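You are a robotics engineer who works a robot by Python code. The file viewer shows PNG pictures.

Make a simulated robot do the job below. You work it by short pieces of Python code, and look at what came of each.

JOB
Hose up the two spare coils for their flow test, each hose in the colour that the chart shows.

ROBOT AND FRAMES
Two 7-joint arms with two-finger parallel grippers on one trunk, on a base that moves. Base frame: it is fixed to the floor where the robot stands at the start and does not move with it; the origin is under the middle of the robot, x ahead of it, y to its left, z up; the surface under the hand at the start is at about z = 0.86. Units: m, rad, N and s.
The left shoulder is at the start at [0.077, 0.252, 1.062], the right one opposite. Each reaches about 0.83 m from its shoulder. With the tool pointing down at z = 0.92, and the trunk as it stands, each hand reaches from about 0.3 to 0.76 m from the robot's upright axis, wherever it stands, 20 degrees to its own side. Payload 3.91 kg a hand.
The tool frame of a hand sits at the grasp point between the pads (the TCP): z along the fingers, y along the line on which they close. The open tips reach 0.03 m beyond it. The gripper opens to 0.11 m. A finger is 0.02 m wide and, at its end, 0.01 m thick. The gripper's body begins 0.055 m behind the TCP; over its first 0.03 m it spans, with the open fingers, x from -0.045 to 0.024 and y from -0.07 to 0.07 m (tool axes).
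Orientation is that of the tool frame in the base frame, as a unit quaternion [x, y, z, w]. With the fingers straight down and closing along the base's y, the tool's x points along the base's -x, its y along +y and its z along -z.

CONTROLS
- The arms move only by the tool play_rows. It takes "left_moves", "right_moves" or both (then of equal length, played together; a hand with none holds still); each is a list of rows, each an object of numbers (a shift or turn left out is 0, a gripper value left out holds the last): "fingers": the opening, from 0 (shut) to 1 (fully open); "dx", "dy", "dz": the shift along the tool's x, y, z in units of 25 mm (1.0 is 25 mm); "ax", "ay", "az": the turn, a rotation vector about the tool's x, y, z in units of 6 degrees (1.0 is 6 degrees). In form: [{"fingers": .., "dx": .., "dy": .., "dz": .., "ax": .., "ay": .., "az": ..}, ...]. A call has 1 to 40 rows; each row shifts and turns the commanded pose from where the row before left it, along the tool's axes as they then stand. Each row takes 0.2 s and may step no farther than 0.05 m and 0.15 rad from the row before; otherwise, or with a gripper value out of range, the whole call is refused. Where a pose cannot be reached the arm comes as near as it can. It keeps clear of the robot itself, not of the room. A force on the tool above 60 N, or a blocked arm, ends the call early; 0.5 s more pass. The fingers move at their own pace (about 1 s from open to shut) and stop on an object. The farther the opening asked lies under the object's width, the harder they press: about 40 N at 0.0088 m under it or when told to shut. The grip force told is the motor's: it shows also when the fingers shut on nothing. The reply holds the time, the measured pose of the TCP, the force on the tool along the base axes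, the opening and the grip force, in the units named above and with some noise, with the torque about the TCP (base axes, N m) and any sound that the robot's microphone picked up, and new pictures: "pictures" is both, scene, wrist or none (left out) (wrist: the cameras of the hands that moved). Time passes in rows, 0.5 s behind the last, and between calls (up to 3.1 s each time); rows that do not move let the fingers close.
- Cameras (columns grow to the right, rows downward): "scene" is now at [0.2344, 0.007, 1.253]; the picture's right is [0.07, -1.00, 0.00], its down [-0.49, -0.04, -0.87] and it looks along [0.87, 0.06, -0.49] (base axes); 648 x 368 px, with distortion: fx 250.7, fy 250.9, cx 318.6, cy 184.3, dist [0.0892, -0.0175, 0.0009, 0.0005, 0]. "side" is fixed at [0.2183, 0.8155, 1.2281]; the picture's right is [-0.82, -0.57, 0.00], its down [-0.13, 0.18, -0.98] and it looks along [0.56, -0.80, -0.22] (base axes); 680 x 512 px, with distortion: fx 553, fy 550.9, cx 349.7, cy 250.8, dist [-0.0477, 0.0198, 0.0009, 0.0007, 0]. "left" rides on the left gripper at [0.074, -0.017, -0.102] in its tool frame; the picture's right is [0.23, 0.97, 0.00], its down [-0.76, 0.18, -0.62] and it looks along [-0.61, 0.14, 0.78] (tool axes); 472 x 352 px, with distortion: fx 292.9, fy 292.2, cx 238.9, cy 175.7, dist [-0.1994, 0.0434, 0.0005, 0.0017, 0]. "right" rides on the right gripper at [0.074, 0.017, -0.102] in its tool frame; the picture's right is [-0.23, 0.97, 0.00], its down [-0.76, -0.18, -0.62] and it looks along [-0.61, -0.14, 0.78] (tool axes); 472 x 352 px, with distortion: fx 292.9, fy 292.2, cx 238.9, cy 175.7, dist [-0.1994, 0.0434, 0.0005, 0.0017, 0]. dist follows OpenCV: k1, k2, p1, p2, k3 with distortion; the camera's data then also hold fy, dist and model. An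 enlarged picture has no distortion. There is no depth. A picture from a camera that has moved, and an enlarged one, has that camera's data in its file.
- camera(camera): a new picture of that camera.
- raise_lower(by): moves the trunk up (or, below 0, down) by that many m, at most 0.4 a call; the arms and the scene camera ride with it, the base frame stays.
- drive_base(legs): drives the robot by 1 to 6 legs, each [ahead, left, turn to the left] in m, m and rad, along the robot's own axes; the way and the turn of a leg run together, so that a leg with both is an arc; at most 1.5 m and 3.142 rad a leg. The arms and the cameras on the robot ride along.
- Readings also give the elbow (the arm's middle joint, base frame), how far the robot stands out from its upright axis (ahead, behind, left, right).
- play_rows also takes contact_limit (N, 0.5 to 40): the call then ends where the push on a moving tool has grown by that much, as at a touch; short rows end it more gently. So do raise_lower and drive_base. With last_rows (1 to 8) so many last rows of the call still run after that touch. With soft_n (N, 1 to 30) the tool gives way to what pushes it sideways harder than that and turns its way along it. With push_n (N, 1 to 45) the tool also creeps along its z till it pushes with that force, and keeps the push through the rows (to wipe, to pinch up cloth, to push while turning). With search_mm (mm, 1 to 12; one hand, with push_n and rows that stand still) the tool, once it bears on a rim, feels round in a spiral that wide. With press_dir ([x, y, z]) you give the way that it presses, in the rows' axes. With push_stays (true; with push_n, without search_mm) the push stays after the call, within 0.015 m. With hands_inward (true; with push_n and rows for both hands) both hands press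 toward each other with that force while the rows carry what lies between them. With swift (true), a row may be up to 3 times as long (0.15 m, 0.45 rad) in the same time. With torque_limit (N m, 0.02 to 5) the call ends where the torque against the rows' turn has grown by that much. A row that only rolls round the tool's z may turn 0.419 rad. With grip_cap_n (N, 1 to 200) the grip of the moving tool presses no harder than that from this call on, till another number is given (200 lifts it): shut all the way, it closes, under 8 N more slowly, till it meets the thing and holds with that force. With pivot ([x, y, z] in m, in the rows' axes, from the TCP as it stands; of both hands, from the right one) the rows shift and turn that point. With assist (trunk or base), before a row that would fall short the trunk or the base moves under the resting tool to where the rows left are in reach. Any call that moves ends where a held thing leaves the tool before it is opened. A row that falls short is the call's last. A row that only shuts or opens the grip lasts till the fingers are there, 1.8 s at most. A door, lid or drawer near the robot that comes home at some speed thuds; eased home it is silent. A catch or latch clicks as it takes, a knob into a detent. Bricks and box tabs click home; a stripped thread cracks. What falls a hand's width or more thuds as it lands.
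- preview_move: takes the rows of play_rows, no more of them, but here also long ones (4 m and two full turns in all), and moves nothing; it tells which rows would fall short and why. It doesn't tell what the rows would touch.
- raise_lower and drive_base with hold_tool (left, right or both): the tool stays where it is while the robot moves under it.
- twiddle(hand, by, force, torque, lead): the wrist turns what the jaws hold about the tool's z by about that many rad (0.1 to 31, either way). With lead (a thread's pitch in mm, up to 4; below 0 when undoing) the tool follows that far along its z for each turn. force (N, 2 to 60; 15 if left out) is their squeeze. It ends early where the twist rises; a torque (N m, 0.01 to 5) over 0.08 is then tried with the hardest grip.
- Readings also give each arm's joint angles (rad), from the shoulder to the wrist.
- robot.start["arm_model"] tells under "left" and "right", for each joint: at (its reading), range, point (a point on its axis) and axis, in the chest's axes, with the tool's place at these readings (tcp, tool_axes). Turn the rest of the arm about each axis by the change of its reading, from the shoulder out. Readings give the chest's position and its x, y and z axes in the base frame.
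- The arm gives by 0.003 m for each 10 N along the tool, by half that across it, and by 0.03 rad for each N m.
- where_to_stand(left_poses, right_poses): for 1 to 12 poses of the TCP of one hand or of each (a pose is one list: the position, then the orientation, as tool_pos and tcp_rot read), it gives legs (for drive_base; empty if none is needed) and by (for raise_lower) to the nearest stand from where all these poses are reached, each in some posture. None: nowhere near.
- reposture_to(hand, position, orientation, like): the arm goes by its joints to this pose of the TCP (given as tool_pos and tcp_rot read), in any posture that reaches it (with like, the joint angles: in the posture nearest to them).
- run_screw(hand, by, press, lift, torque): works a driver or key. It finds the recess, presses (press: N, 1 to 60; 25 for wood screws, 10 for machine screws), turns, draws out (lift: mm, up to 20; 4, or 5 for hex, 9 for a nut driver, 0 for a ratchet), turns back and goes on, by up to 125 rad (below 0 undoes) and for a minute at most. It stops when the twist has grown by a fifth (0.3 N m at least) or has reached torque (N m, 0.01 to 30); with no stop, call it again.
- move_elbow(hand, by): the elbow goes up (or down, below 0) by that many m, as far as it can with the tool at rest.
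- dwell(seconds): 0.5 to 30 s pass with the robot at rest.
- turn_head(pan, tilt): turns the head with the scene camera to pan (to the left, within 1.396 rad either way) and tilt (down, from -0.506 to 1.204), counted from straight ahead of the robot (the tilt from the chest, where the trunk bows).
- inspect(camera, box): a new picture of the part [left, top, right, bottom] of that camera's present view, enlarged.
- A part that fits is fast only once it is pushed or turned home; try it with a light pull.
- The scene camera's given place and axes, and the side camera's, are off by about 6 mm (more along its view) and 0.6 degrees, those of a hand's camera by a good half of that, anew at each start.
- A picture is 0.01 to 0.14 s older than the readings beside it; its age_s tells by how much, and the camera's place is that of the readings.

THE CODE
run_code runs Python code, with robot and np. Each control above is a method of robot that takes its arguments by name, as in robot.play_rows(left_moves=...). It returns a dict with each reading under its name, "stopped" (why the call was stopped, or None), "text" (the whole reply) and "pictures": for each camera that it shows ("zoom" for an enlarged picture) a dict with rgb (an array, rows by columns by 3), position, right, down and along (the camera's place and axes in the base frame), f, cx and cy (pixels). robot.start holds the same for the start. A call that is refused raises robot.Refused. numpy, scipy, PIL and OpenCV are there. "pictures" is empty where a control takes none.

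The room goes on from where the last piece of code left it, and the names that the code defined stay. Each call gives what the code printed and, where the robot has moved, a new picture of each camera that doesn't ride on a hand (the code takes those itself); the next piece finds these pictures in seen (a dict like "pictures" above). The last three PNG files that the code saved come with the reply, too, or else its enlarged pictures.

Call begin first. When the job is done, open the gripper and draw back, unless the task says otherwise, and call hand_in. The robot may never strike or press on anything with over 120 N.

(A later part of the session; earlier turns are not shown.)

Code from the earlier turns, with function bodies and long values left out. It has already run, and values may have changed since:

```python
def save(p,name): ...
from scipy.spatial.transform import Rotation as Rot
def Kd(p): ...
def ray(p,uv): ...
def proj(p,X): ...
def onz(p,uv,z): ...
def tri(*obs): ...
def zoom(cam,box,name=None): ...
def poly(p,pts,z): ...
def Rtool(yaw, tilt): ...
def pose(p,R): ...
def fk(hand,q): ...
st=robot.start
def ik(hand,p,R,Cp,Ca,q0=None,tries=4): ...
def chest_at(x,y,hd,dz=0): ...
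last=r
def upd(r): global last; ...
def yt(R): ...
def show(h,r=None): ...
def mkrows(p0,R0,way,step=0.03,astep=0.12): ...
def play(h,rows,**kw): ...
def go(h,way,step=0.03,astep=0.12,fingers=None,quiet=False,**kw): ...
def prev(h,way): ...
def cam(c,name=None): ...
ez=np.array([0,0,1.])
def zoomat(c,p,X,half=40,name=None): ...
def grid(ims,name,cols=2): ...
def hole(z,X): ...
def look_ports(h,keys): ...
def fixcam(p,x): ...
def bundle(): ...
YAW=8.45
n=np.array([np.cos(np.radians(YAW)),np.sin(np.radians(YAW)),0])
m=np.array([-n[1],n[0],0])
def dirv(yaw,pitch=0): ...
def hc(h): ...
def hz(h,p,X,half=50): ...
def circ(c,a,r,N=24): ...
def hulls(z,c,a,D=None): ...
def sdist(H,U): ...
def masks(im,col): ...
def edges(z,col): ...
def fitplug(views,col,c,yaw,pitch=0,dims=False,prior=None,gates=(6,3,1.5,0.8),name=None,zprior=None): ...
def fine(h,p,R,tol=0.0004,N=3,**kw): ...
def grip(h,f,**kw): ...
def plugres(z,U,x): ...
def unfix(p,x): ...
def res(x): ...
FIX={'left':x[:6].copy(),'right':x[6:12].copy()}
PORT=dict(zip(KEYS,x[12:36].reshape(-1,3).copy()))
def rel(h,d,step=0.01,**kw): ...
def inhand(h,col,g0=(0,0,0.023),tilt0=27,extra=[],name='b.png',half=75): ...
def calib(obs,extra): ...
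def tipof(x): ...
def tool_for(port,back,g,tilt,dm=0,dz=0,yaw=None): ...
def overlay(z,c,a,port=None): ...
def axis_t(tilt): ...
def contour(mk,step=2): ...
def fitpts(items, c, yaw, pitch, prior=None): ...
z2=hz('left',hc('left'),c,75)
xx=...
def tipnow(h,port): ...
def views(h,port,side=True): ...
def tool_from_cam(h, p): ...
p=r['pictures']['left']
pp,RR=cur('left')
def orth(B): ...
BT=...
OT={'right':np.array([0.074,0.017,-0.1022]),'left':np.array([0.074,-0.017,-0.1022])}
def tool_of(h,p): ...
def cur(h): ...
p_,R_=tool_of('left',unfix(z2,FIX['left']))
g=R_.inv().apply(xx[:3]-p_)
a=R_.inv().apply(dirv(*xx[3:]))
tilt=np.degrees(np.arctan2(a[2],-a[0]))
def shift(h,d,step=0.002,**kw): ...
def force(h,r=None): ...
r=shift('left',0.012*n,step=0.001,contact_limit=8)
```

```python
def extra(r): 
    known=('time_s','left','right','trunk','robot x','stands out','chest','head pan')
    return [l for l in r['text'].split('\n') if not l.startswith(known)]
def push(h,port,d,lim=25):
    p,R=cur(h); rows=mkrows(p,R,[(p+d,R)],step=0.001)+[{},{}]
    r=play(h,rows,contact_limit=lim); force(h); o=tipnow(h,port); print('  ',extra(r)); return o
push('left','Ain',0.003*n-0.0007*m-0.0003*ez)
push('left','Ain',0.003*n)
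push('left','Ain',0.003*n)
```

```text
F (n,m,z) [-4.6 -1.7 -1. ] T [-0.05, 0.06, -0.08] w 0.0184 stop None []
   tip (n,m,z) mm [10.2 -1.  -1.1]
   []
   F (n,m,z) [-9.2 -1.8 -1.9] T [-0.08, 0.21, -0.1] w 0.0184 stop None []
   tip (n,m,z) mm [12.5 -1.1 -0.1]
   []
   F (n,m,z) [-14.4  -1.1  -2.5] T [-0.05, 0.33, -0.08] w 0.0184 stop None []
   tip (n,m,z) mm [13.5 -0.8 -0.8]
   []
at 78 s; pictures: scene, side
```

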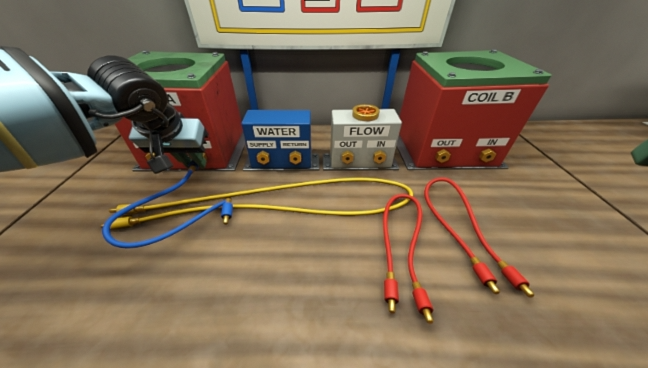

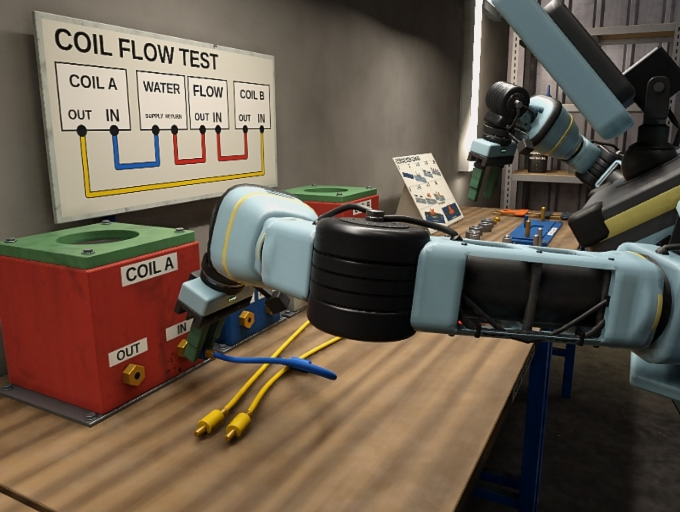

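```python
for i in range(3):
    o=push('left','Ain',0.002*n)
    F=np.array(last['left_mean force'])
    if F@n<-26 or extra(last): break
print(yt(cur('left')[1]))
z,sd=views('left','Ain')
```

```text
F (n,m,z) [-11.8  -1.   -1.8] T [-0.03, 0.24, -0.06] w 0.0184 stop None []
   tip (n,m,z) mm [16.8  0.3 -0.2]
   []
   F (n,m,z) [-14.5  -1.   -2.1] T [-0.05, 0.24, -0.07] w 0.0184 stop None ['heard: snap']
   tip (n,m,z) mm [17.8 -0.8  0.1]
   ['heard: snap']
(8.3, 24.78, 0.01)
at 81 s; pictures: scene, side, a.png, b.png
```

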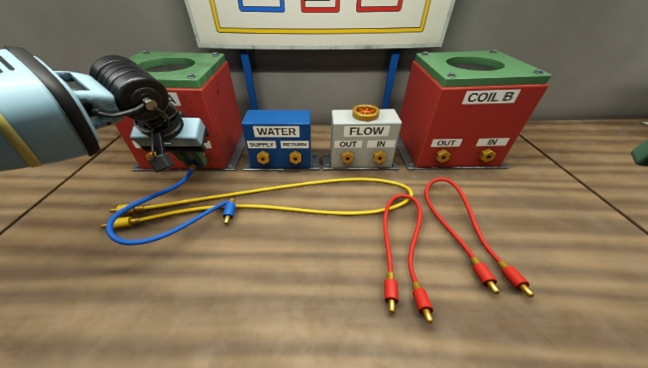

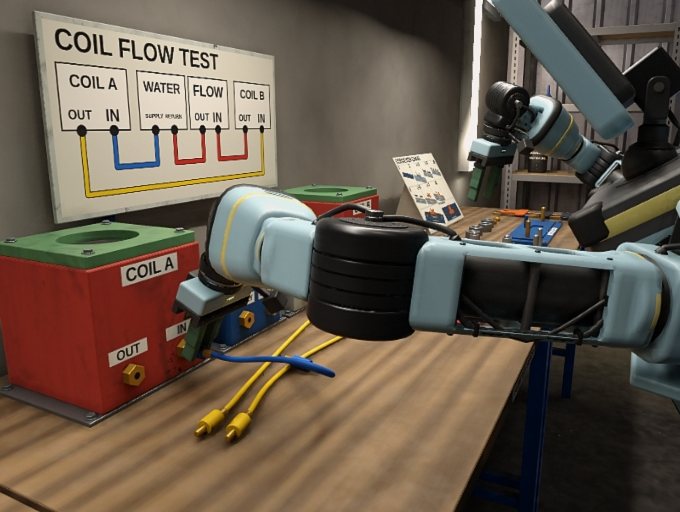

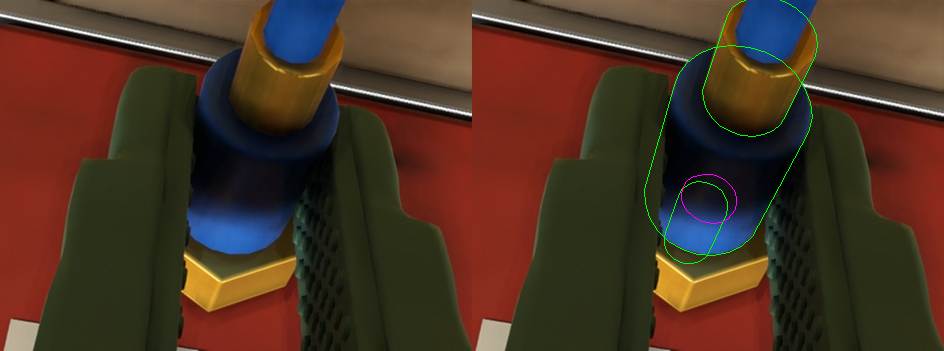

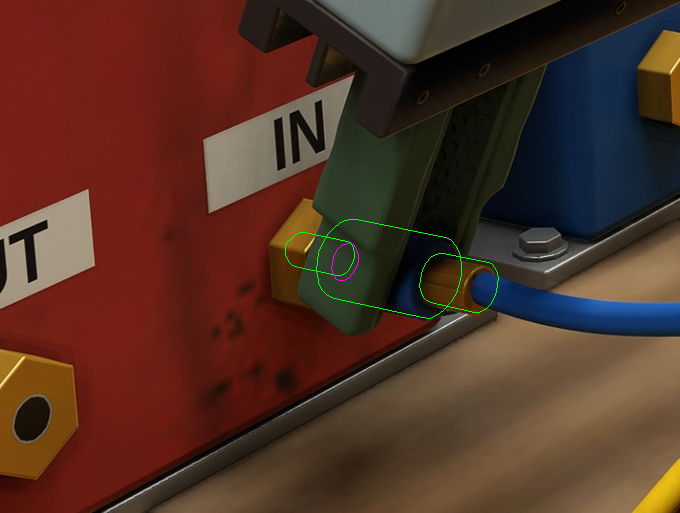

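```python
for i in range(6):
    o=push('left','Ain',-0.0015*n)
    F=np.array(last['left_mean force'])
    if F@n>4: break
```

```text
F (n,m,z) [-11.2  -0.7  -2.3] T [-0.06, 0.19, -0.08] w 0.0184 stop None []
   tip (n,m,z) mm [17.1 -0.5  0.3]
   []
   F (n,m,z) [-5.3 -1.2 -2.1] T [-0.04, 0.13, -0.05] w 0.0184 stop None []
   tip (n,m,z) mm [18. -1.  0.]
   []
   F (n,m,z) [-0.7 -2.2 -3.1] T [-0.03, 0.04, -0.14] w 0.0184 stop None []
   tip (n,m,z) mm [17.3 -0.4 -0.9]
   []
   F (n,m,z) [ 1.5 -3.1 -3.3] T [-0.03, 0.0, -0.13] w 0.0184 stop None []
   tip (n,m,z) mm [17.8  0.1 -0.2]
   []
   F (n,m,z) [ 6.8 -3.4 -3.3] T [-0.05, -0.07, -0.14] w 0.0184 stop None []
   tip (n,m,z) mm [17.8 -0.2 -0.4]
   []
at 86 s; pictures: scene, side
```

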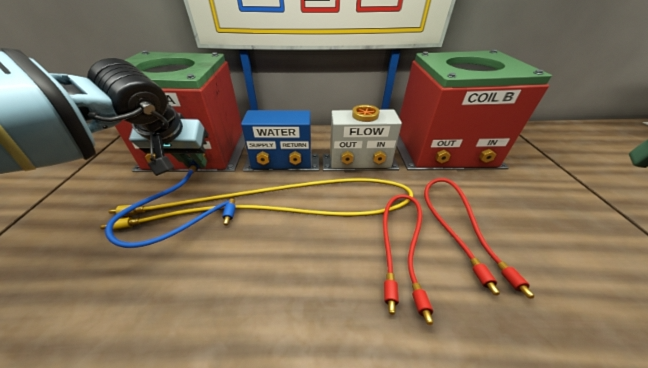

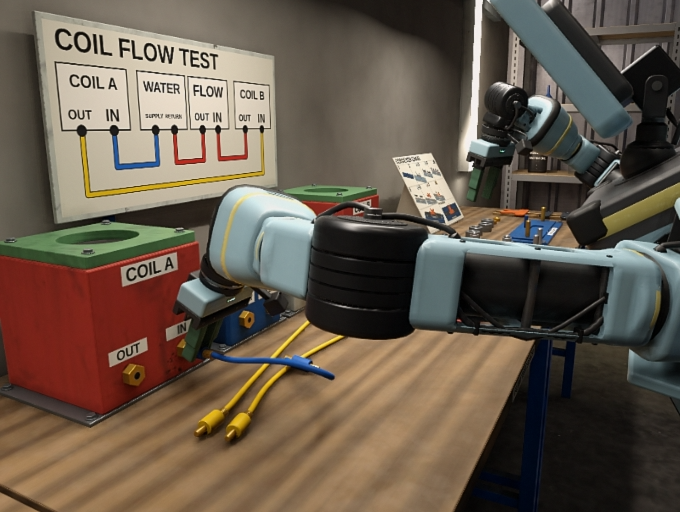

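```python
push('left','Ain',0.0025*n)
def release(h,f=0.33,up=0.07):
    play(h,[dict(fingers=f),{}])
    p,R=cur(h); go(h,[(p-R.apply([0,0,0.035]),R),(p-R.apply([0,0,0.035])+up*ez-0.04*n,R)],step=0.012)
release('left')
go('left',(np.array([0.70,0.40,1.12]),Rtool(YAW+20,15)))
sd=hz('side',hc('side'),PORT['Ain']-0.02*n,57); save(sd,'a.png')
sc=fixcam(zoom('scene',[80,140,290,280],'b.png'),FIX['scene'])
sd2=fixcam(zoom('side',[230,320,380,420],'c.png'),FIX['side'])
```

```text
F (n,m,z) [ 1.5 -2.5 -1.3] T [-0.08, -0.07, -0.12] w 0.0184 stop None []
   tip (n,m,z) mm [17.8 -0.2 -0.4]
   []
left t 90.0 p [0.7778, 0.3122, 1.0295] ytr (8.66, 25.6, -0.2) F [0.1, 0.2, 0.5] T [0.02, 0.04, -0.01] w 0.0365 0.0 q [2.508, 0.785, -1.709, 1.543, -1.621, 1.384, -2.356] stop None
    ["left joints allow a turn about the tool's z of: [0.524, -5.411]"]
    err [0.0028 0.0019 0.0012] [0.03 0.06 0.09]
left t 91.4 p [0.6982, 0.3976, 1.1201] ytr (28.38, 14.94, 0.02) F [-1.4, 0.0, 0.8] T [-0.01, -0.01, 0.01] w 0.0365 0.0 q [2.69, 0.89, -1.667, 1.44, -1.477, 1.791, -2.25] stop None
    ["left joints allow a turn about the tool's z of: [0.698, -5.236]"]
    err [-0.0015 -0.0015  0.0006] [ 0.22  0.05 -0.08]
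at 91 s; pictures: scene, side, a.png, b.png, c.png
```

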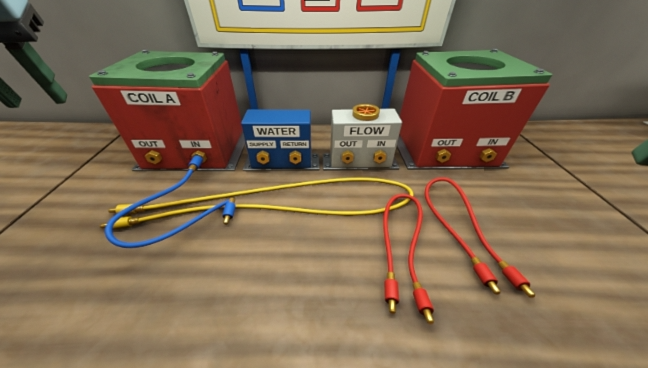

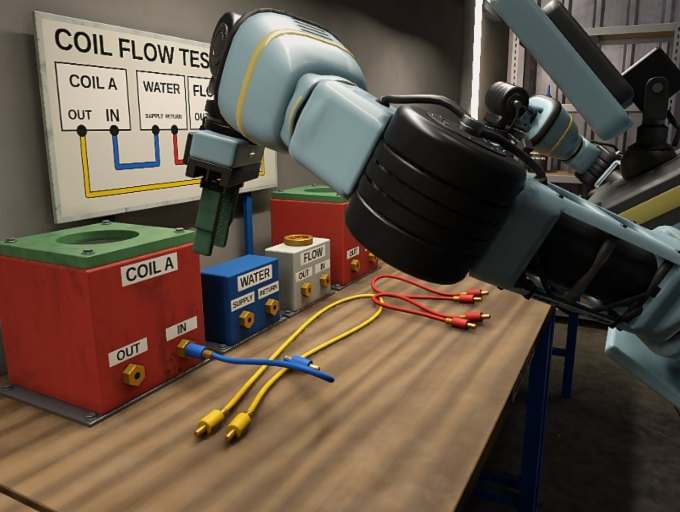

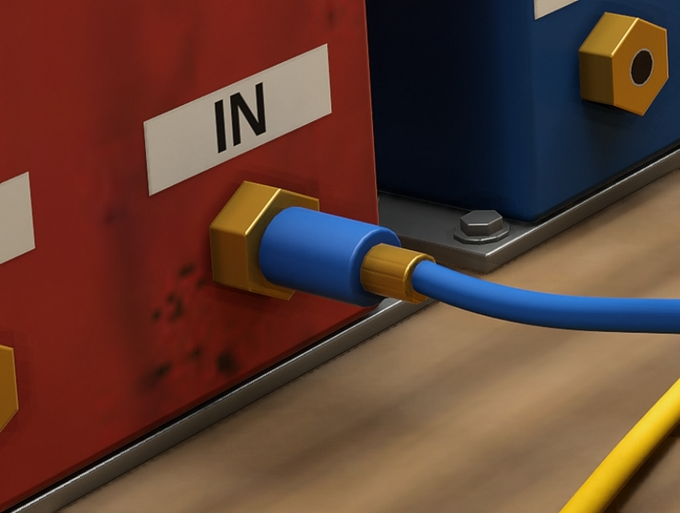

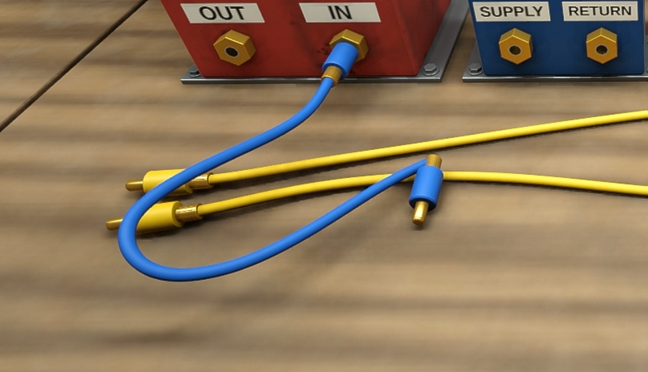

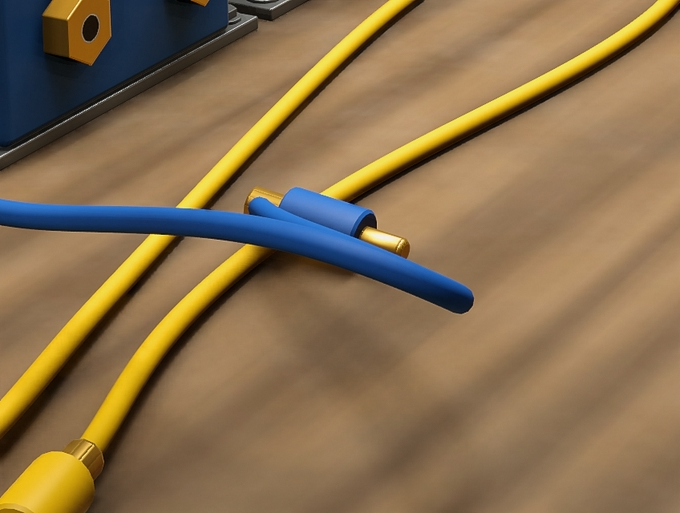

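```python
t_=tri((sc,(419,223)),(sd2,(406,249)));r_=tri((sc,(435,158)),(sd2,(252,203)));print(t_,r_)
d=t_[0]-r_[0]; print(np.linalg.norm(d),np.degrees(np.arctan2(d[1],d[0])),np.degrees(np.arcsin(d[2]/np.linalg.norm(d))))
cb=r_[0]+d*(0.029/0.0607)
go('left',(cb+[0.035,0.0,0.10],Rtool(15,0)),fingers=0.6)
p=hc('left'); save(p,'a.png'); z=hz('left',p,cb,90); save(z,'b.png')
```

```text
(array([0.7052, 0.2019, 0.8714]), [0.0004, 0.0004]) (array([0.7646, 0.2124, 0.8776]), [0.0005, 0.0005])
0.06060422551644004 -169.951656449169 -5.907734089051337
left t 93.6 p [0.7714, 0.2049, 0.9737] ytr (15.06, 0.0, 0.0) F [-0.2, -0.7, -0.2] T [-0.02, -0.04, 0.02] w 0.0664 0.0 q [2.37, 0.447, -1.686, 1.229, -1.363, 1.632, -2.236] stop None
    ["left joints allow a turn about the tool's z of: [0.698, -5.411]"]
    err [ 0.0014 -0.0025 -0.0015] [-0.19 -0.16  0.06]
at 94 s; pictures: scene, side, a.png, b.png
```

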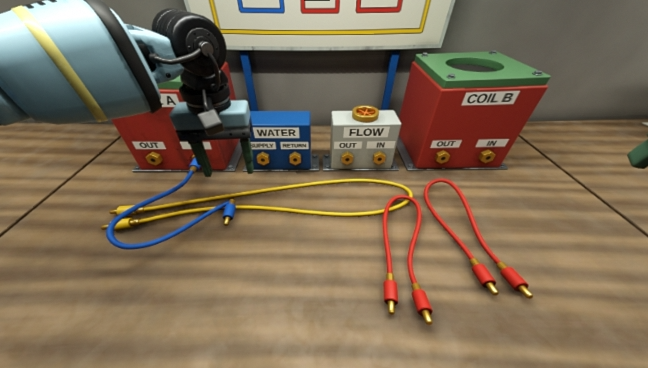

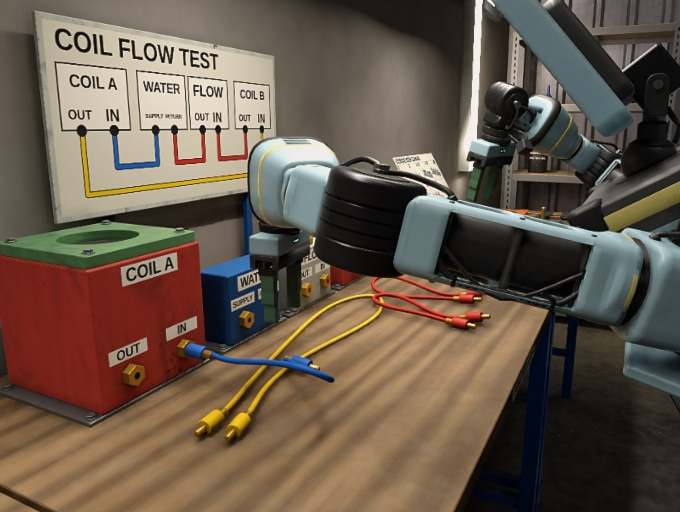

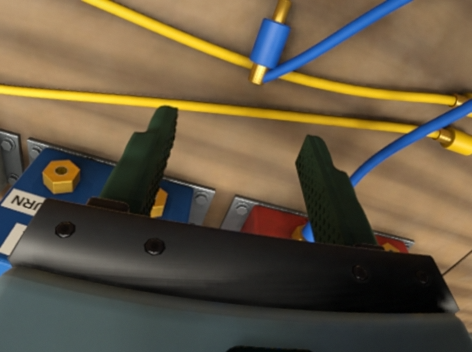

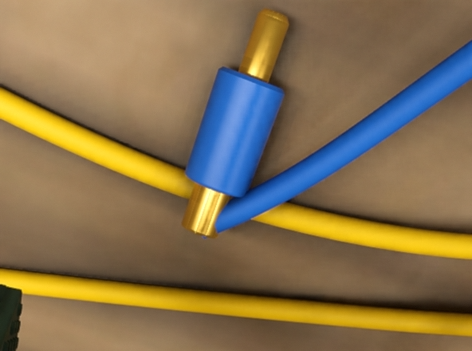

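```python
xb=fitplug([z],'blue',cb,-170,-6,name='a.png',prior=lambda x:[(x[2]-0.875)*500,(x[4]+6)*0.5],gates=(4,2.5,1.5,0.8))
def chest(): return np.array(last['chest position']),orth(np.array(last['chest axes']).T)
def ikp(h,p,R,q7=None):
    q0=np.array(last[h+'_joint angles'])
    if q7 is not None: q0[6]=q7
    q,e,er,mar,el=ik(h,p,R,*chest(),q0=q0,tries=1); print(h,np.round(p,3),yt(R),q.round(2),'err',round(e,4),round(er,1),'margin',round(mar,2),el.round(2))
for t in (0,-10,-20,-28):
    R=Rtool(10,t); ikp('left',xb[:3]-R.apply([0,0,0.019]),R)
    R=Rtool(188.45,t); ikp('left',PORT['sup']-0.012*n-R.apply([0,0,0.019]),R,1.0)
    R=Rtool(100,t); ikp('left',xb[:3]+[0.02,-0.03,0.05]-R.apply([0,0,0.019]),R,-0.5)
```

```text
fit [0.7352 0.2077 0.8729] yaw -170.1 pitch -5.3 [] [(147, 0.2)]
left [0.735 0.208 0.892] (10.0, 0.0, 0.0) [ 2.25  0.56 -1.71  1.48 -1.46  1.51 -2.2 ] err 0.0 0.0 margin 0.5 [0.49 0.4  1.1 ]
left [0.863 0.175 0.927] (-171.55, 0.0, 0.0) [ 2.25 -0.09 -1.95  0.22 -1.17  1.6   0.31] err 0.0007 0.1 margin 0.19 [0.55 0.2  1.09]
left [0.755 0.178 0.942] (100.0, 0.0, 0.0) [ 2.4   0.44 -1.81  1.34 -1.3   1.51 -0.66] err 0.0 0.0 margin 0.5 [0.51 0.36 1.14]
left [0.738 0.208 0.892] (10.0, -10.0, 0.0) [ 2.36  0.45 -1.94  1.28 -1.17  1.51 -2.35] err 0.0 0.0 margin 0.5 [0.51 0.37 1.13]
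left [0.859 0.175 0.927] (-171.55, -10.0, -0.0) [ 2.26  0.21 -1.7   0.85 -1.51  1.44  0.66] err 0.0 0.0 margin 0.57 [0.54 0.29 1.11]
left [0.755 0.181 0.942] (100.0, -10.0, 0.0) [ 2.28  0.54 -1.62  1.39 -1.34  1.48 -0.68] err 0.0 0.0 margin 0.52 [0.5  0.39 1.11]
left [0.742 0.209 0.891] (10.0, -20.0, 0.0) [ 2.38  0.32 -2.1   1.05 -0.92  1.6  -2.52] err 0.0 0.0 margin 0.4 [0.53 0.33 1.13]
left [0.856 0.174 0.926] (-171.55, -20.0, 0.0) [ 2.33  0.31 -1.83  1.13 -1.57  1.24  0.85] err 0.0 0.0 margin 0.63 [0.53 0.33 1.13]
left [0.754 0.184 0.941] (100.0, -20.0, -0.0) [ 2.22  0.62 -1.56  1.42 -1.27  1.39 -0.74] err 0.0 0.0 margin 0.62 [0.48 0.41 1.09]
left [0.744 0.209 0.89 ] (10.0, -28.0, 0.0) [ 2.32  0.23 -2.11  0.83 -0.84  1.77 -2.62] err 0.0 0.0 margin 0.24 [0.54 0.3  1.11]
left [0.854 0.174 0.925] (-171.55, -28.0, 0.0) [ 2.37  0.37 -1.89  1.3  -1.71  1.13  1.01] err 0.0 0.0 margin 0.6 [0.52 0.34 1.13]
left [0.754 0.187 0.94 ] (100.0, -28.0, 0.0) [ 2.17  0.68 -1.51  1.43 -1.21  1.31 -0.8 ] err 0.0 0.0 margin 0.69 [0.47 0.43 1.08]
at 94 s; pictures: a.png
```

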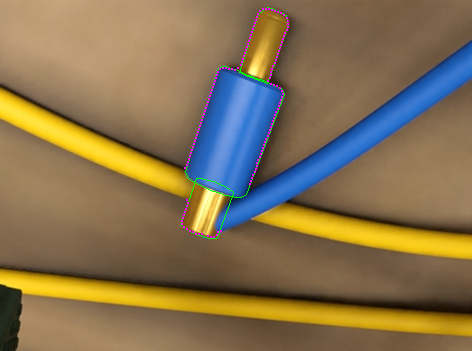

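```python
ab=dirv(xb[3],xb[4]); Rg=Rtool(xb[3]+180,-12); pg=xb[:3]+0.008*ab-Rg.apply([0,0,0.0216]); print(pg)
go('left',(pg+[0,0,0.035],Rg),fingers=0.24,step=0.015)
p=hc('left'); z=hz('left',p,xb[:3],90)
xb_=fitplug([z],'blue',xb[:3],xb[3],xb[4],name='b.png',prior=lambda x:[(x[2]-0.8735)*1500,(x[4]+5.5)*0.5],gates=(4,2.5,1.5,0.8))
pp,RR=cur('left'); print(RR.inv().apply(xb_[:3]-pp))
pg=xb_[:3]+0.008*ab-Rg.apply([0,0,0.0216]); print(pg)
go('left',(np.r_[pg[:2],0.915],Rg),step=0.01,quiet=True)
go('left',(np.r_[pg[:2],0.8935],Rg),step=0.003,contact_limit=3)
p=hc('left'); z=hz('left',p,xb[:3],90); save(z,'a.png'); zoom('side',[250,325,360,405],'c.png')
```

```text
[0.7318 0.2071 0.8933]
left t 95.1 p [0.7303, 0.2089, 0.9282] ytr (10.13, -11.97, 0.14) F [0.2, -0.1, 0.6] T [0.02, 0.0, 0.01] w 0.0265 0.0 q [2.285, 0.49, -1.686, 1.286, -1.272, 1.71, -2.297] stop None
    ["left joints allow a turn about the tool's z of: [0.698, -5.585]"]
    err [-0.0006  0.0019  0.001 ] [ 0.1  -0.01  0.17]
fit [0.737  0.2081 0.8735] yaw -170.2 pitch -5.5 [] [(130, 0.29)]
[-0.0171 -0.002   0.0534]
[0.7336 0.2075 0.8939]
left t 97.7 p [0.7335, 0.2082, 0.903] ytr (9.54, -11.84, 0.3) F [0.0, 0.0, 2.2] T [0.03, -0.01, -0.02] w 0.0263 0.4 q [2.241, 0.482, -1.695, 1.276, -1.304, 1.676, -2.313] stop stopped in row 6 (left hand): the force on the tool changed by as much as was asked; the commanded pose now lies on the row's line, as far along as the tool got
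    ["left joints allow a turn about the tool's z of: [0.698, -5.585]", "stopped in row 6 (left hand): the force on the tool changed by as much as was asked; the commanded pose now lies on the row's line, as far along as the tool got"]
    err [ 0.0002 -0.0005  0.009 ] [ 0.15 -0.09 -0.27]
at 98 s; pictures: scene, side, b.png, a.png, c.png
```

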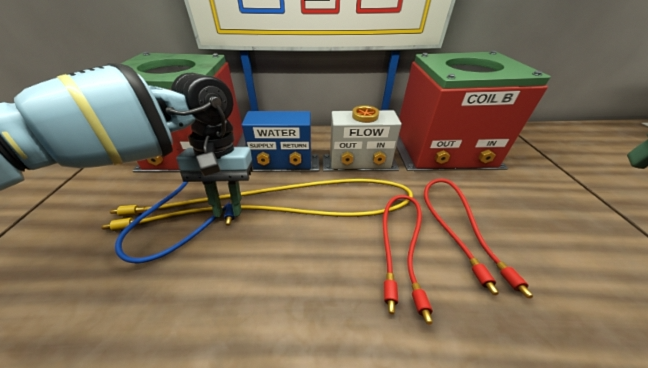

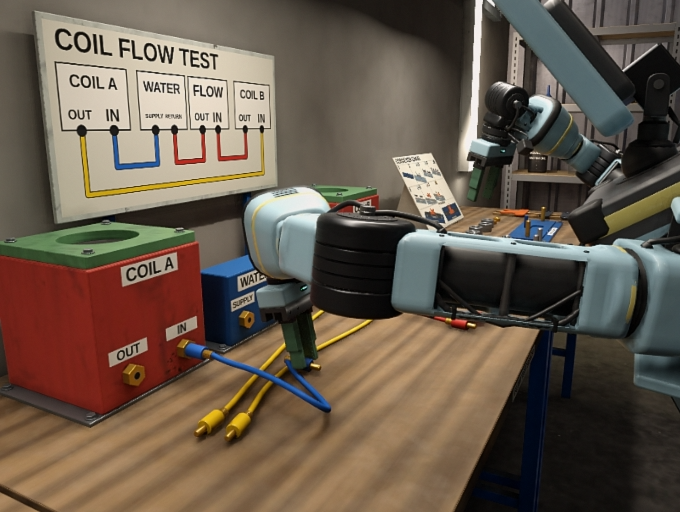

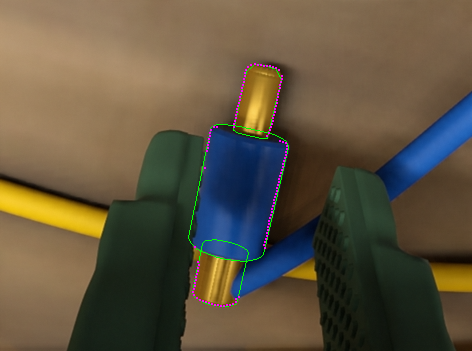

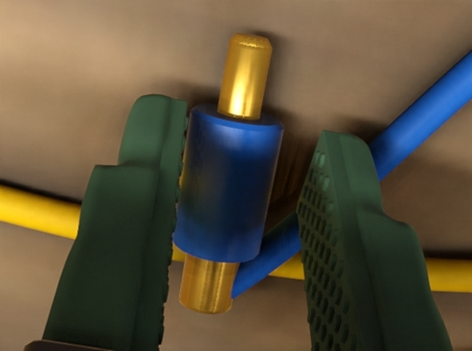

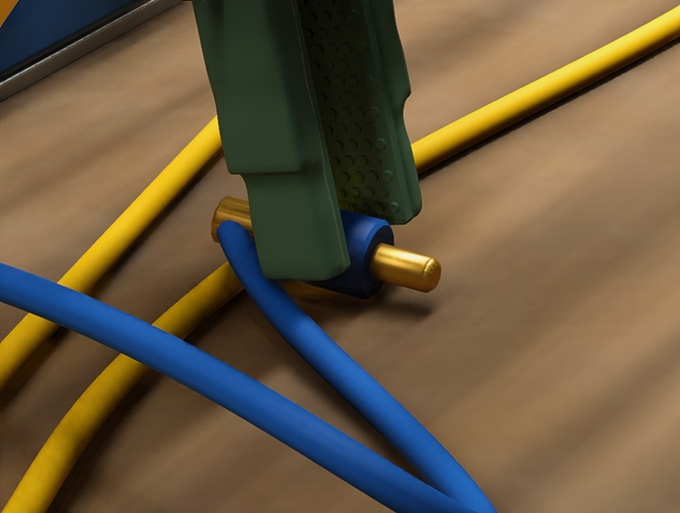

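```python
shift('left',[0,0,0.012],step=0.006)
pg2=pg+0.007*ab
go('left',(np.r_[pg2[:2],0.915],Rg),step=0.005,quiet=True)
go('left',(np.r_[pg2[:2],0.8930],Rg),step=0.003,contact_limit=3)
p=hc('left'); z=hz('left',p,xb[:3],90); save(z,'a.png'); zoom('side',[250,325,360,405],'c.png')
xb_=fitplug([z],'blue',xb_[:3],xb[3],xb[4],name='b.png',prior=lambda x:[(x[2]-0.8735)*500,(x[4]+5.5)*0.5],gates=(4,2.5,1.5,0.8))
pp,RR=cur('left'); print(RR.inv().apply(xb_[:3]-pp))
```

```text
left t 101.4 p [0.7249, 0.2046, 0.8928] ytr (10.17, -12.23, -0.07) F [0.2, -0.4, -0.1] T [0.04, -0.02, 0.0] w 0.0266 0.0 q [2.222, 0.503, -1.688, 1.326, -1.311, 1.656, -2.276] stop None
    ["left joints allow a turn about the tool's z of: [0.698, -5.585]"]
    err [-0.0009 -0.001  -0.0007] [-0.14  0.2   0.28]
fit [0.738  0.2071 0.8711] yaw -169.4 pitch -6.2 [] [(131, 0.48)]
[-0.0165 -0.0004  0.0181]
at 101 s; pictures: scene, side, a.png, c.png, b.png
```

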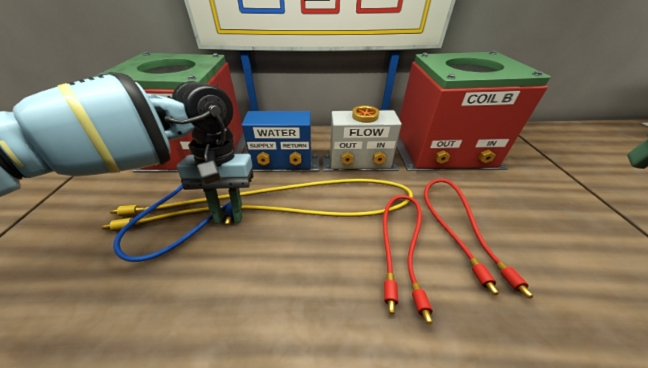

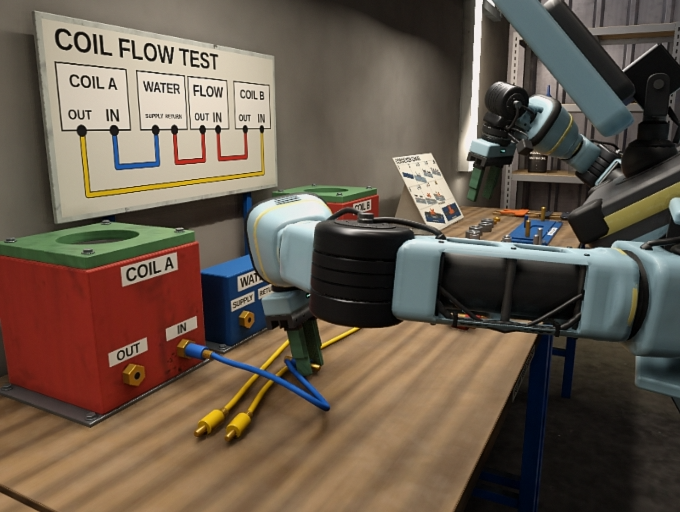

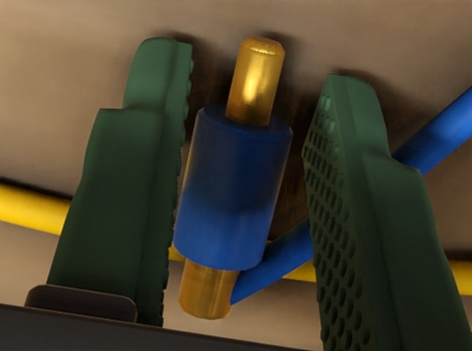

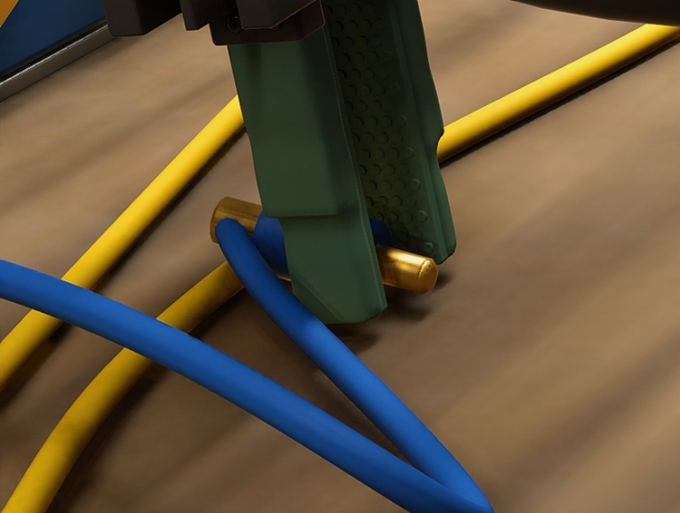

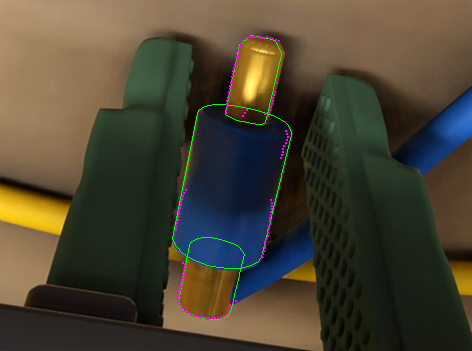

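```python
shift('left',-0.003*dirv(-170),step=0.002)
grip('left',0.0)
p0,R0=cur('left')
fer=np.array([0.765,0.212,0])
def about(p,R,ang,c,dp=(0,0,0)):
    Z=Rot.from_euler('z',ang,degrees=True); c=np.array([c[0],c[1],p[2]]); return c+Z.apply(p-c)+np.array(dp),Z*R
way=[(p0+[0,0,0.015],R0),about(p0,R0,20,fer,(-0.02,-0.005,0.02)),about(p0,R0,45,fer,(-0.04,-0.012,0.02)),about(p0,R0,65,fer,(-0.05,-0.018,0.012))]
go('left',way,step=0.01,astep=0.08)
p=hc('left'); save(p,'a.png'); pp,RR=cur('left'); z=hz('left',p,pp+RR.apply([-0.01,0,0.02]),90); save(z,'b.png')
```

```text
left t 103.1 p [0.727, 0.2057, 0.893] ytr (10.3, -12.25, -0.28) F [-0.1, -0.1, 0.7] T [-0.02, 0.05, -0.01] w 0.0186 40.1 q [2.22, 0.496, -1.688, 1.311, -1.311, 1.66, -2.285] stop None
    ["left joints allow a turn about the tool's z of: [0.698, -5.585]"]
left t 107.2 p [0.7069, 0.1571, 0.9041] ytr (74.97, -12.19, -0.05) F [0.1, 0.6, -0.3] T [-0.04, -0.02, -0.01] w 0.0186 39.7 q [2.286, 0.583, -1.723, 1.573, -1.26, 1.389, -1.014] stop None
    ["left joints allow a turn about the tool's z of: [1.92, -4.363]"]
    err [ 0.0013  0.0007 -0.0003] [ 0.    0.07 -0.26]
at 107 s; pictures: scene, side, a.png, b.png
```

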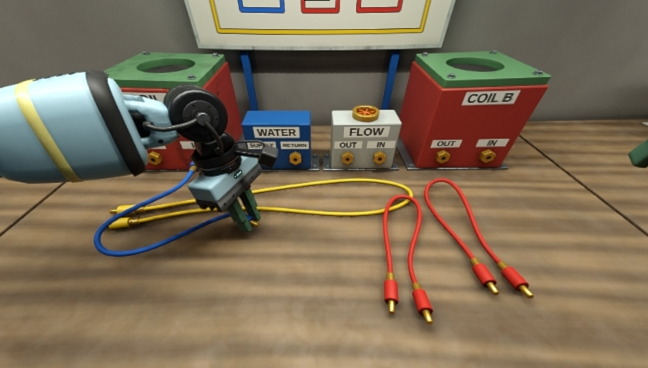

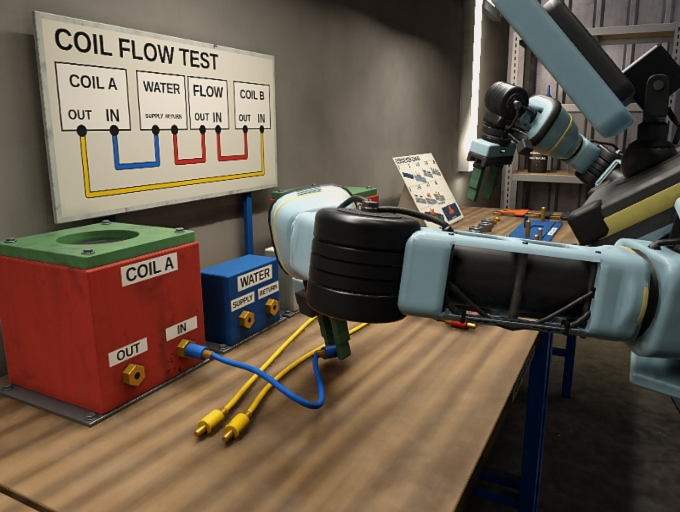

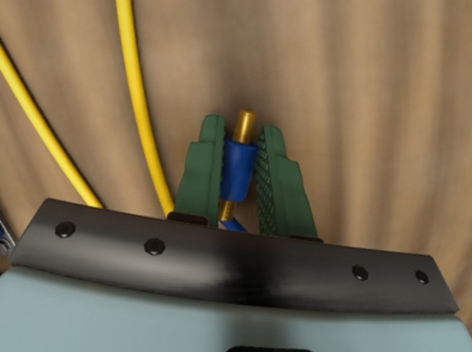

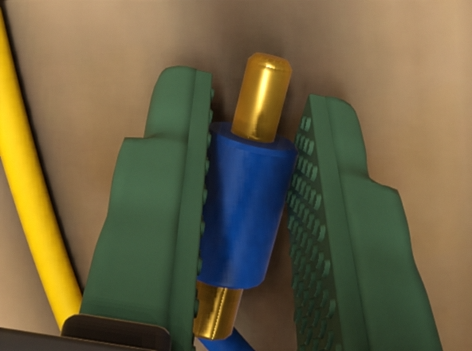

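```python
p0,R0=cur('left'); Rg=Rtool(75,-19)
c_=p0+R0.apply([0,0,0.02]); p1=c_-Rg.apply([0,0,0.02])
go('left',(p1,Rg),quiet=True)
go('left',(np.r_[p1[:2],0.8905],Rg),step=0.002,contact_limit=2.5)
shift('left',[0,0,0.001])
grip('left',0.215)
p=hc('left'); pp,RR=cur('left'); cc=pp+RR.apply([-0.0135,0,0.019]); z=hz('left',p,cc,90)
xb_=fitplug([z],'blue',cc,-105,0,name='b.png',prior=lambda x:[(x[2]-0.8705)*500,(x[4])*0.5],gates=(4,2.5,1.5,0.8))
print(RR.inv().apply(xb_[:3]-pp))
```

```text
left t 110.0 p [0.7067, 0.1577, 0.8926] ytr (75.09, -19.04, -0.03) F [0.1, 0.3, -0.2] T [-0.02, 0.02, 0.02] w 0.0186 40.1 q [2.218, 0.62, -1.682, 1.546, -1.204, 1.349, -1.082] stop stopped in row 8 (left hand): the force on the tool changed by as much as was asked; the commanded pose now lies on the row's line, as far along as the tool got
    ["left joints allow a turn about the tool's z of: [1.92, -4.538]", "stopped in row 8 (left hand): the force on the tool changed by as much as was asked; the commanded pose now lies on the row's line, as far along as the tool got"]
    err [ 0.0005 -0.      0.0012] [-0.02 -0.01  0.25]
left t 111.5 p [0.7067, 0.1574, 0.893] ytr (75.09, -19.04, -0.03) F [0.9, -0.3, -0.1] T [0.0, -0.01, -0.01] w 0.0236 0.8 q [2.22, 0.62, -1.681, 1.546, -1.203, 1.351, -1.082] stop None
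    ["left joints allow a turn about the tool's z of: [1.92, -4.538]"]
fit [0.7087 0.1699 0.8691] yaw -106.6 pitch -9.1 [] [(52, 0.42)]
[-0.0168  0.0014  0.0199]
at 112 s; pictures: scene, side, b.png
```

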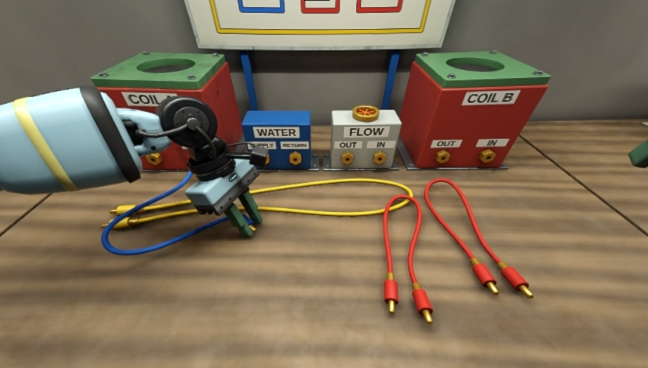

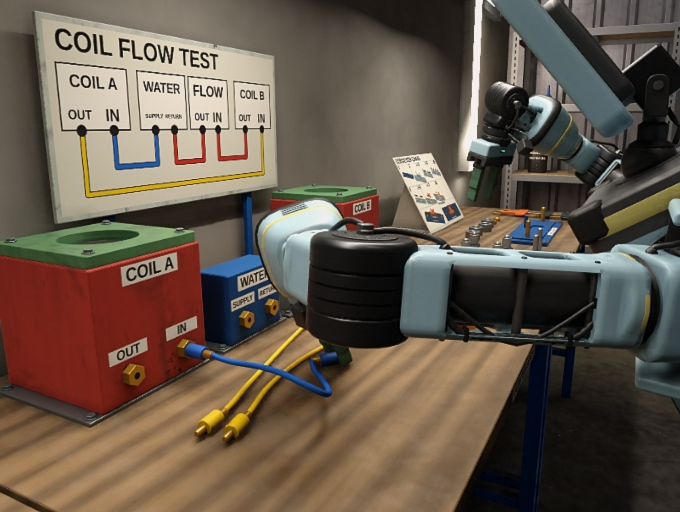

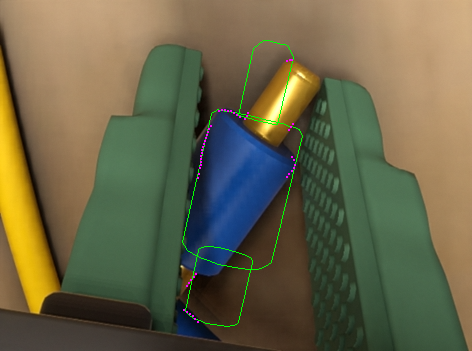

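```python
xb_=fitplug([z],'blue',xb_[:3]+[0.005,0,0.001],-125,0,name='b.png',prior=lambda x:[(x[2]-0.8705)*1500,(x[4])*1.0],gates=(5,3,1.5,0.8))
print(RR.inv().apply(xb_[:3]-pp))
Rg=Rtool(xb_[3]+180,-19); ab=dirv(xb_[3])
def over(c,R,z,back=0.0,ab=None):
    # TCP at height z whose finger axis passes through c - back*ab
    c=c-back*ab; zt=R.apply([0,0,1]); return c-zt*((c[2]-z)/zt[2])
go('left',(over(xb_[:3],Rg,0.8932,-0.012,ab),Rg),step=0.004,astep=0.08,fingers=0.25,quiet=True)
go('left',(over(xb_[:3],Rg,0.8932,0.001,ab),Rg),step=0.004)
p=hc('left'); pp,RR=cur('left'); z=hz('left',p,xb_[:3],90); save(z,'a.png')
```

```text
fit [0.7137 0.1697 0.8719] yaw -126.8 pitch -0.0 [] [(120, 0.25)]
[-0.0169 -0.0035  0.0169]
left t 114.1 p [0.7165, 0.176, 0.8946] ytr (53.31, -18.83, 0.19) F [0.9, -0.3, -0.3] T [-0.01, -0.01, -0.01] w 0.0276 0.1 q [2.192, 0.555, -1.644, 1.384, -1.183, 1.529, -1.531] stop None
    ["left joints allow a turn about the tool's z of: [1.396, -4.887]"]
    err [-0.0019  0.0002  0.0002] [ 0.35 -0.02 -0.02]
at 114 s; pictures: scene, side, b.png, a.png
```

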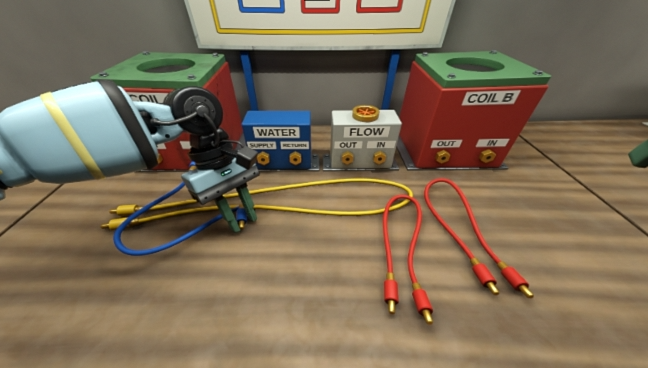

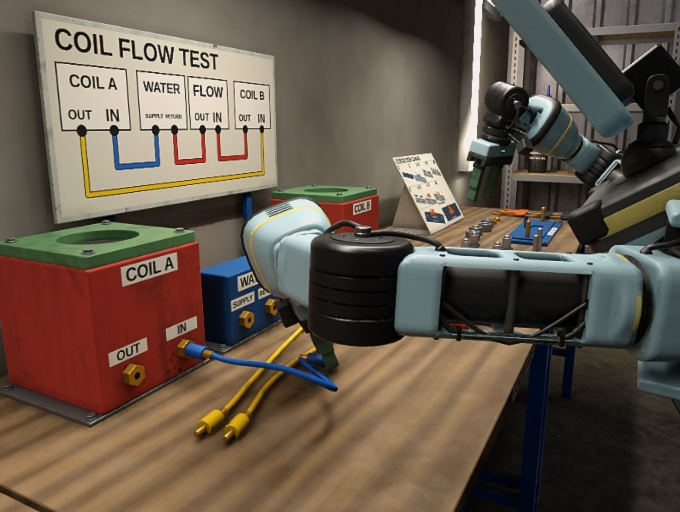

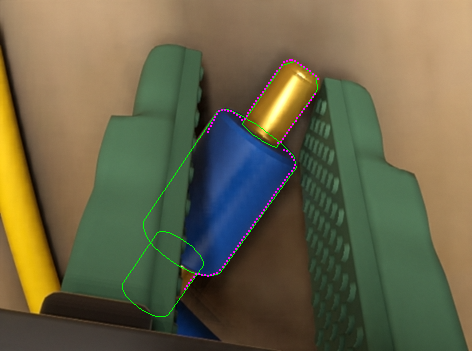

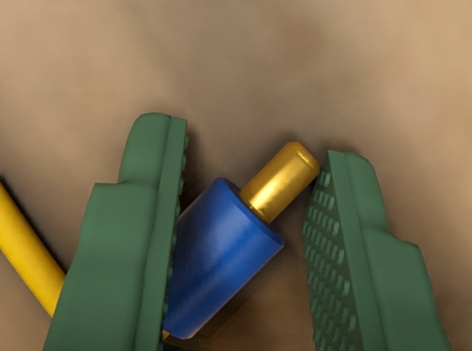

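```python
p0,R0=cur('left')
go('left',[(p0+[0,0,0.035],R0)],step=0.01,quiet=True)
go('left',(np.array([0.765,0.195,0.965]),Rtool(30,0)),fingers=0.6)
p=hc('left'); save(p,'a.png'); z=hz('left',p,np.array([0.735,0.19,0.872]),110); save(z,'b.png')
```

```text
left t 116.8 p [0.7648, 0.1959, 0.9635] ytr (30.13, 0.05, -0.25) F [0.5, 0.3, 0.0] T [0.01, 0.03, 0.01] w 0.0655 0.1 q [2.36, 0.456, -1.672, 1.283, -1.375, 1.623, -1.925] stop None
    ["left joints allow a turn about the tool's z of: [1.047, -5.236]"]
    err [ 0.0006  0.0026 -0.0014] [-0.16 -0.2   0.1 ]
at 117 s; pictures: scene, side, a.png, b.png
```

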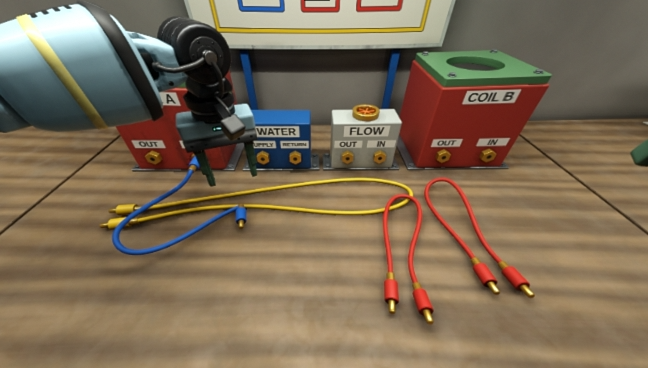

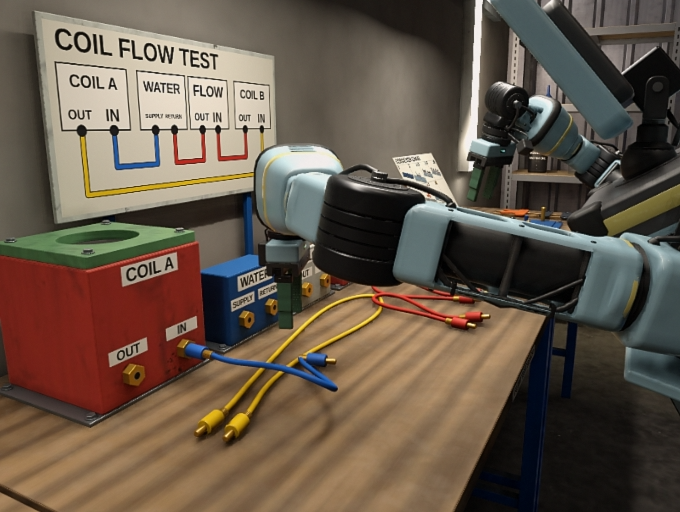

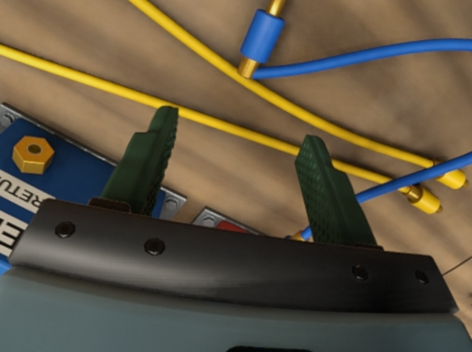

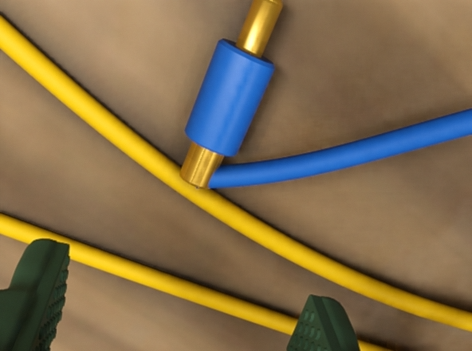

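```python
c0=onz(z,(230,98),0.871)
xb=fitplug([z],'blue',c0,-160,0,prior=lambda x:[(x[2]-0.8715)*1000,(x[4])*0.5],gates=(5,3,1.5,0.8))
ab=dirv(xb[3]); Rg=Rtool(xb[3]+180,-17)
go('left',(over(xb[:3],Rg,0.893,0,ab)+[0,0,0.035],Rg),fingers=0.25,step=0.015)
p=hc('left'); z=hz('left',p,xb[:3],90)
xb=fitplug([z],'blue',xb[:3],xb[3],xb[4],name='b.png',prior=lambda x:[(x[2]-0.8715)*1500,(x[4])*0.5],gates=(4,2.5,1.5,0.8))
pg=over(xb[:3],Rg,0.893,-0.0005,ab)
go('left',(np.r_[pg[:2],0.912],Rg),step=0.01,quiet=True)
go('left',(pg,Rg),step=0.003,contact_limit=3)
p=hc('left'); z=hz('left',p,xb[:3],90)
xb=fitplug([z],'blue',xb[:3],xb[3],xb[4],name='a.png',prior=lambda x:[(x[2]-0.8715)*1500,(x[4])*0.5],gates=(4,2.5,1.5,0.8))
pp,RR=cur('left'); print(RR.inv().apply(xb[:3]-pp))
```

```text
fit [0.7283 0.1818 0.8715] yaw -158.9 pitch -0.2 [] [(116, 0.24)]
left t 118.0 p [0.734, 0.1814, 0.9275] ytr (21.09, -17.3, 0.06) F [0.2, -1.4, 0.1] T [-0.03, 0.02, -0.03] w 0.0276 0.0 q [2.25, 0.419, -1.635, 1.185, -1.208, 1.756, -2.115] stop None
    ["left joints allow a turn about the tool's z of: [0.873, -5.411]"]
    err [-0.0005 -0.0026 -0.0002] [-0.08  0.21  0.02]
fit [0.7283 0.1813 0.8716] yaw -159.2 pitch -2.9 [] [(166, 0.31)]
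left t 120.6 p [0.7325, 0.1822, 0.8924] ytr (21.2, -16.5, -0.07) F [-0.4, -0.2, -0.1] T [0.02, -0.01, -0.05] w 0.0276 0.0 q [2.201, 0.433, -1.669, 1.213, -1.237, 1.682, -2.121] stop None
    ["left joints allow a turn about the tool's z of: [0.873, -5.411]"]
    err [-0.0012  0.0005 -0.0004] [ 0.07 -0.36  0.01]
fit [0.7281 0.1825 0.8719] yaw -160.2 pitch -8.9 [] [(177, 0.34)]
[-0.0013  0.0004  0.0212]
at 121 s; pictures: scene, side, b.png, a.png
```

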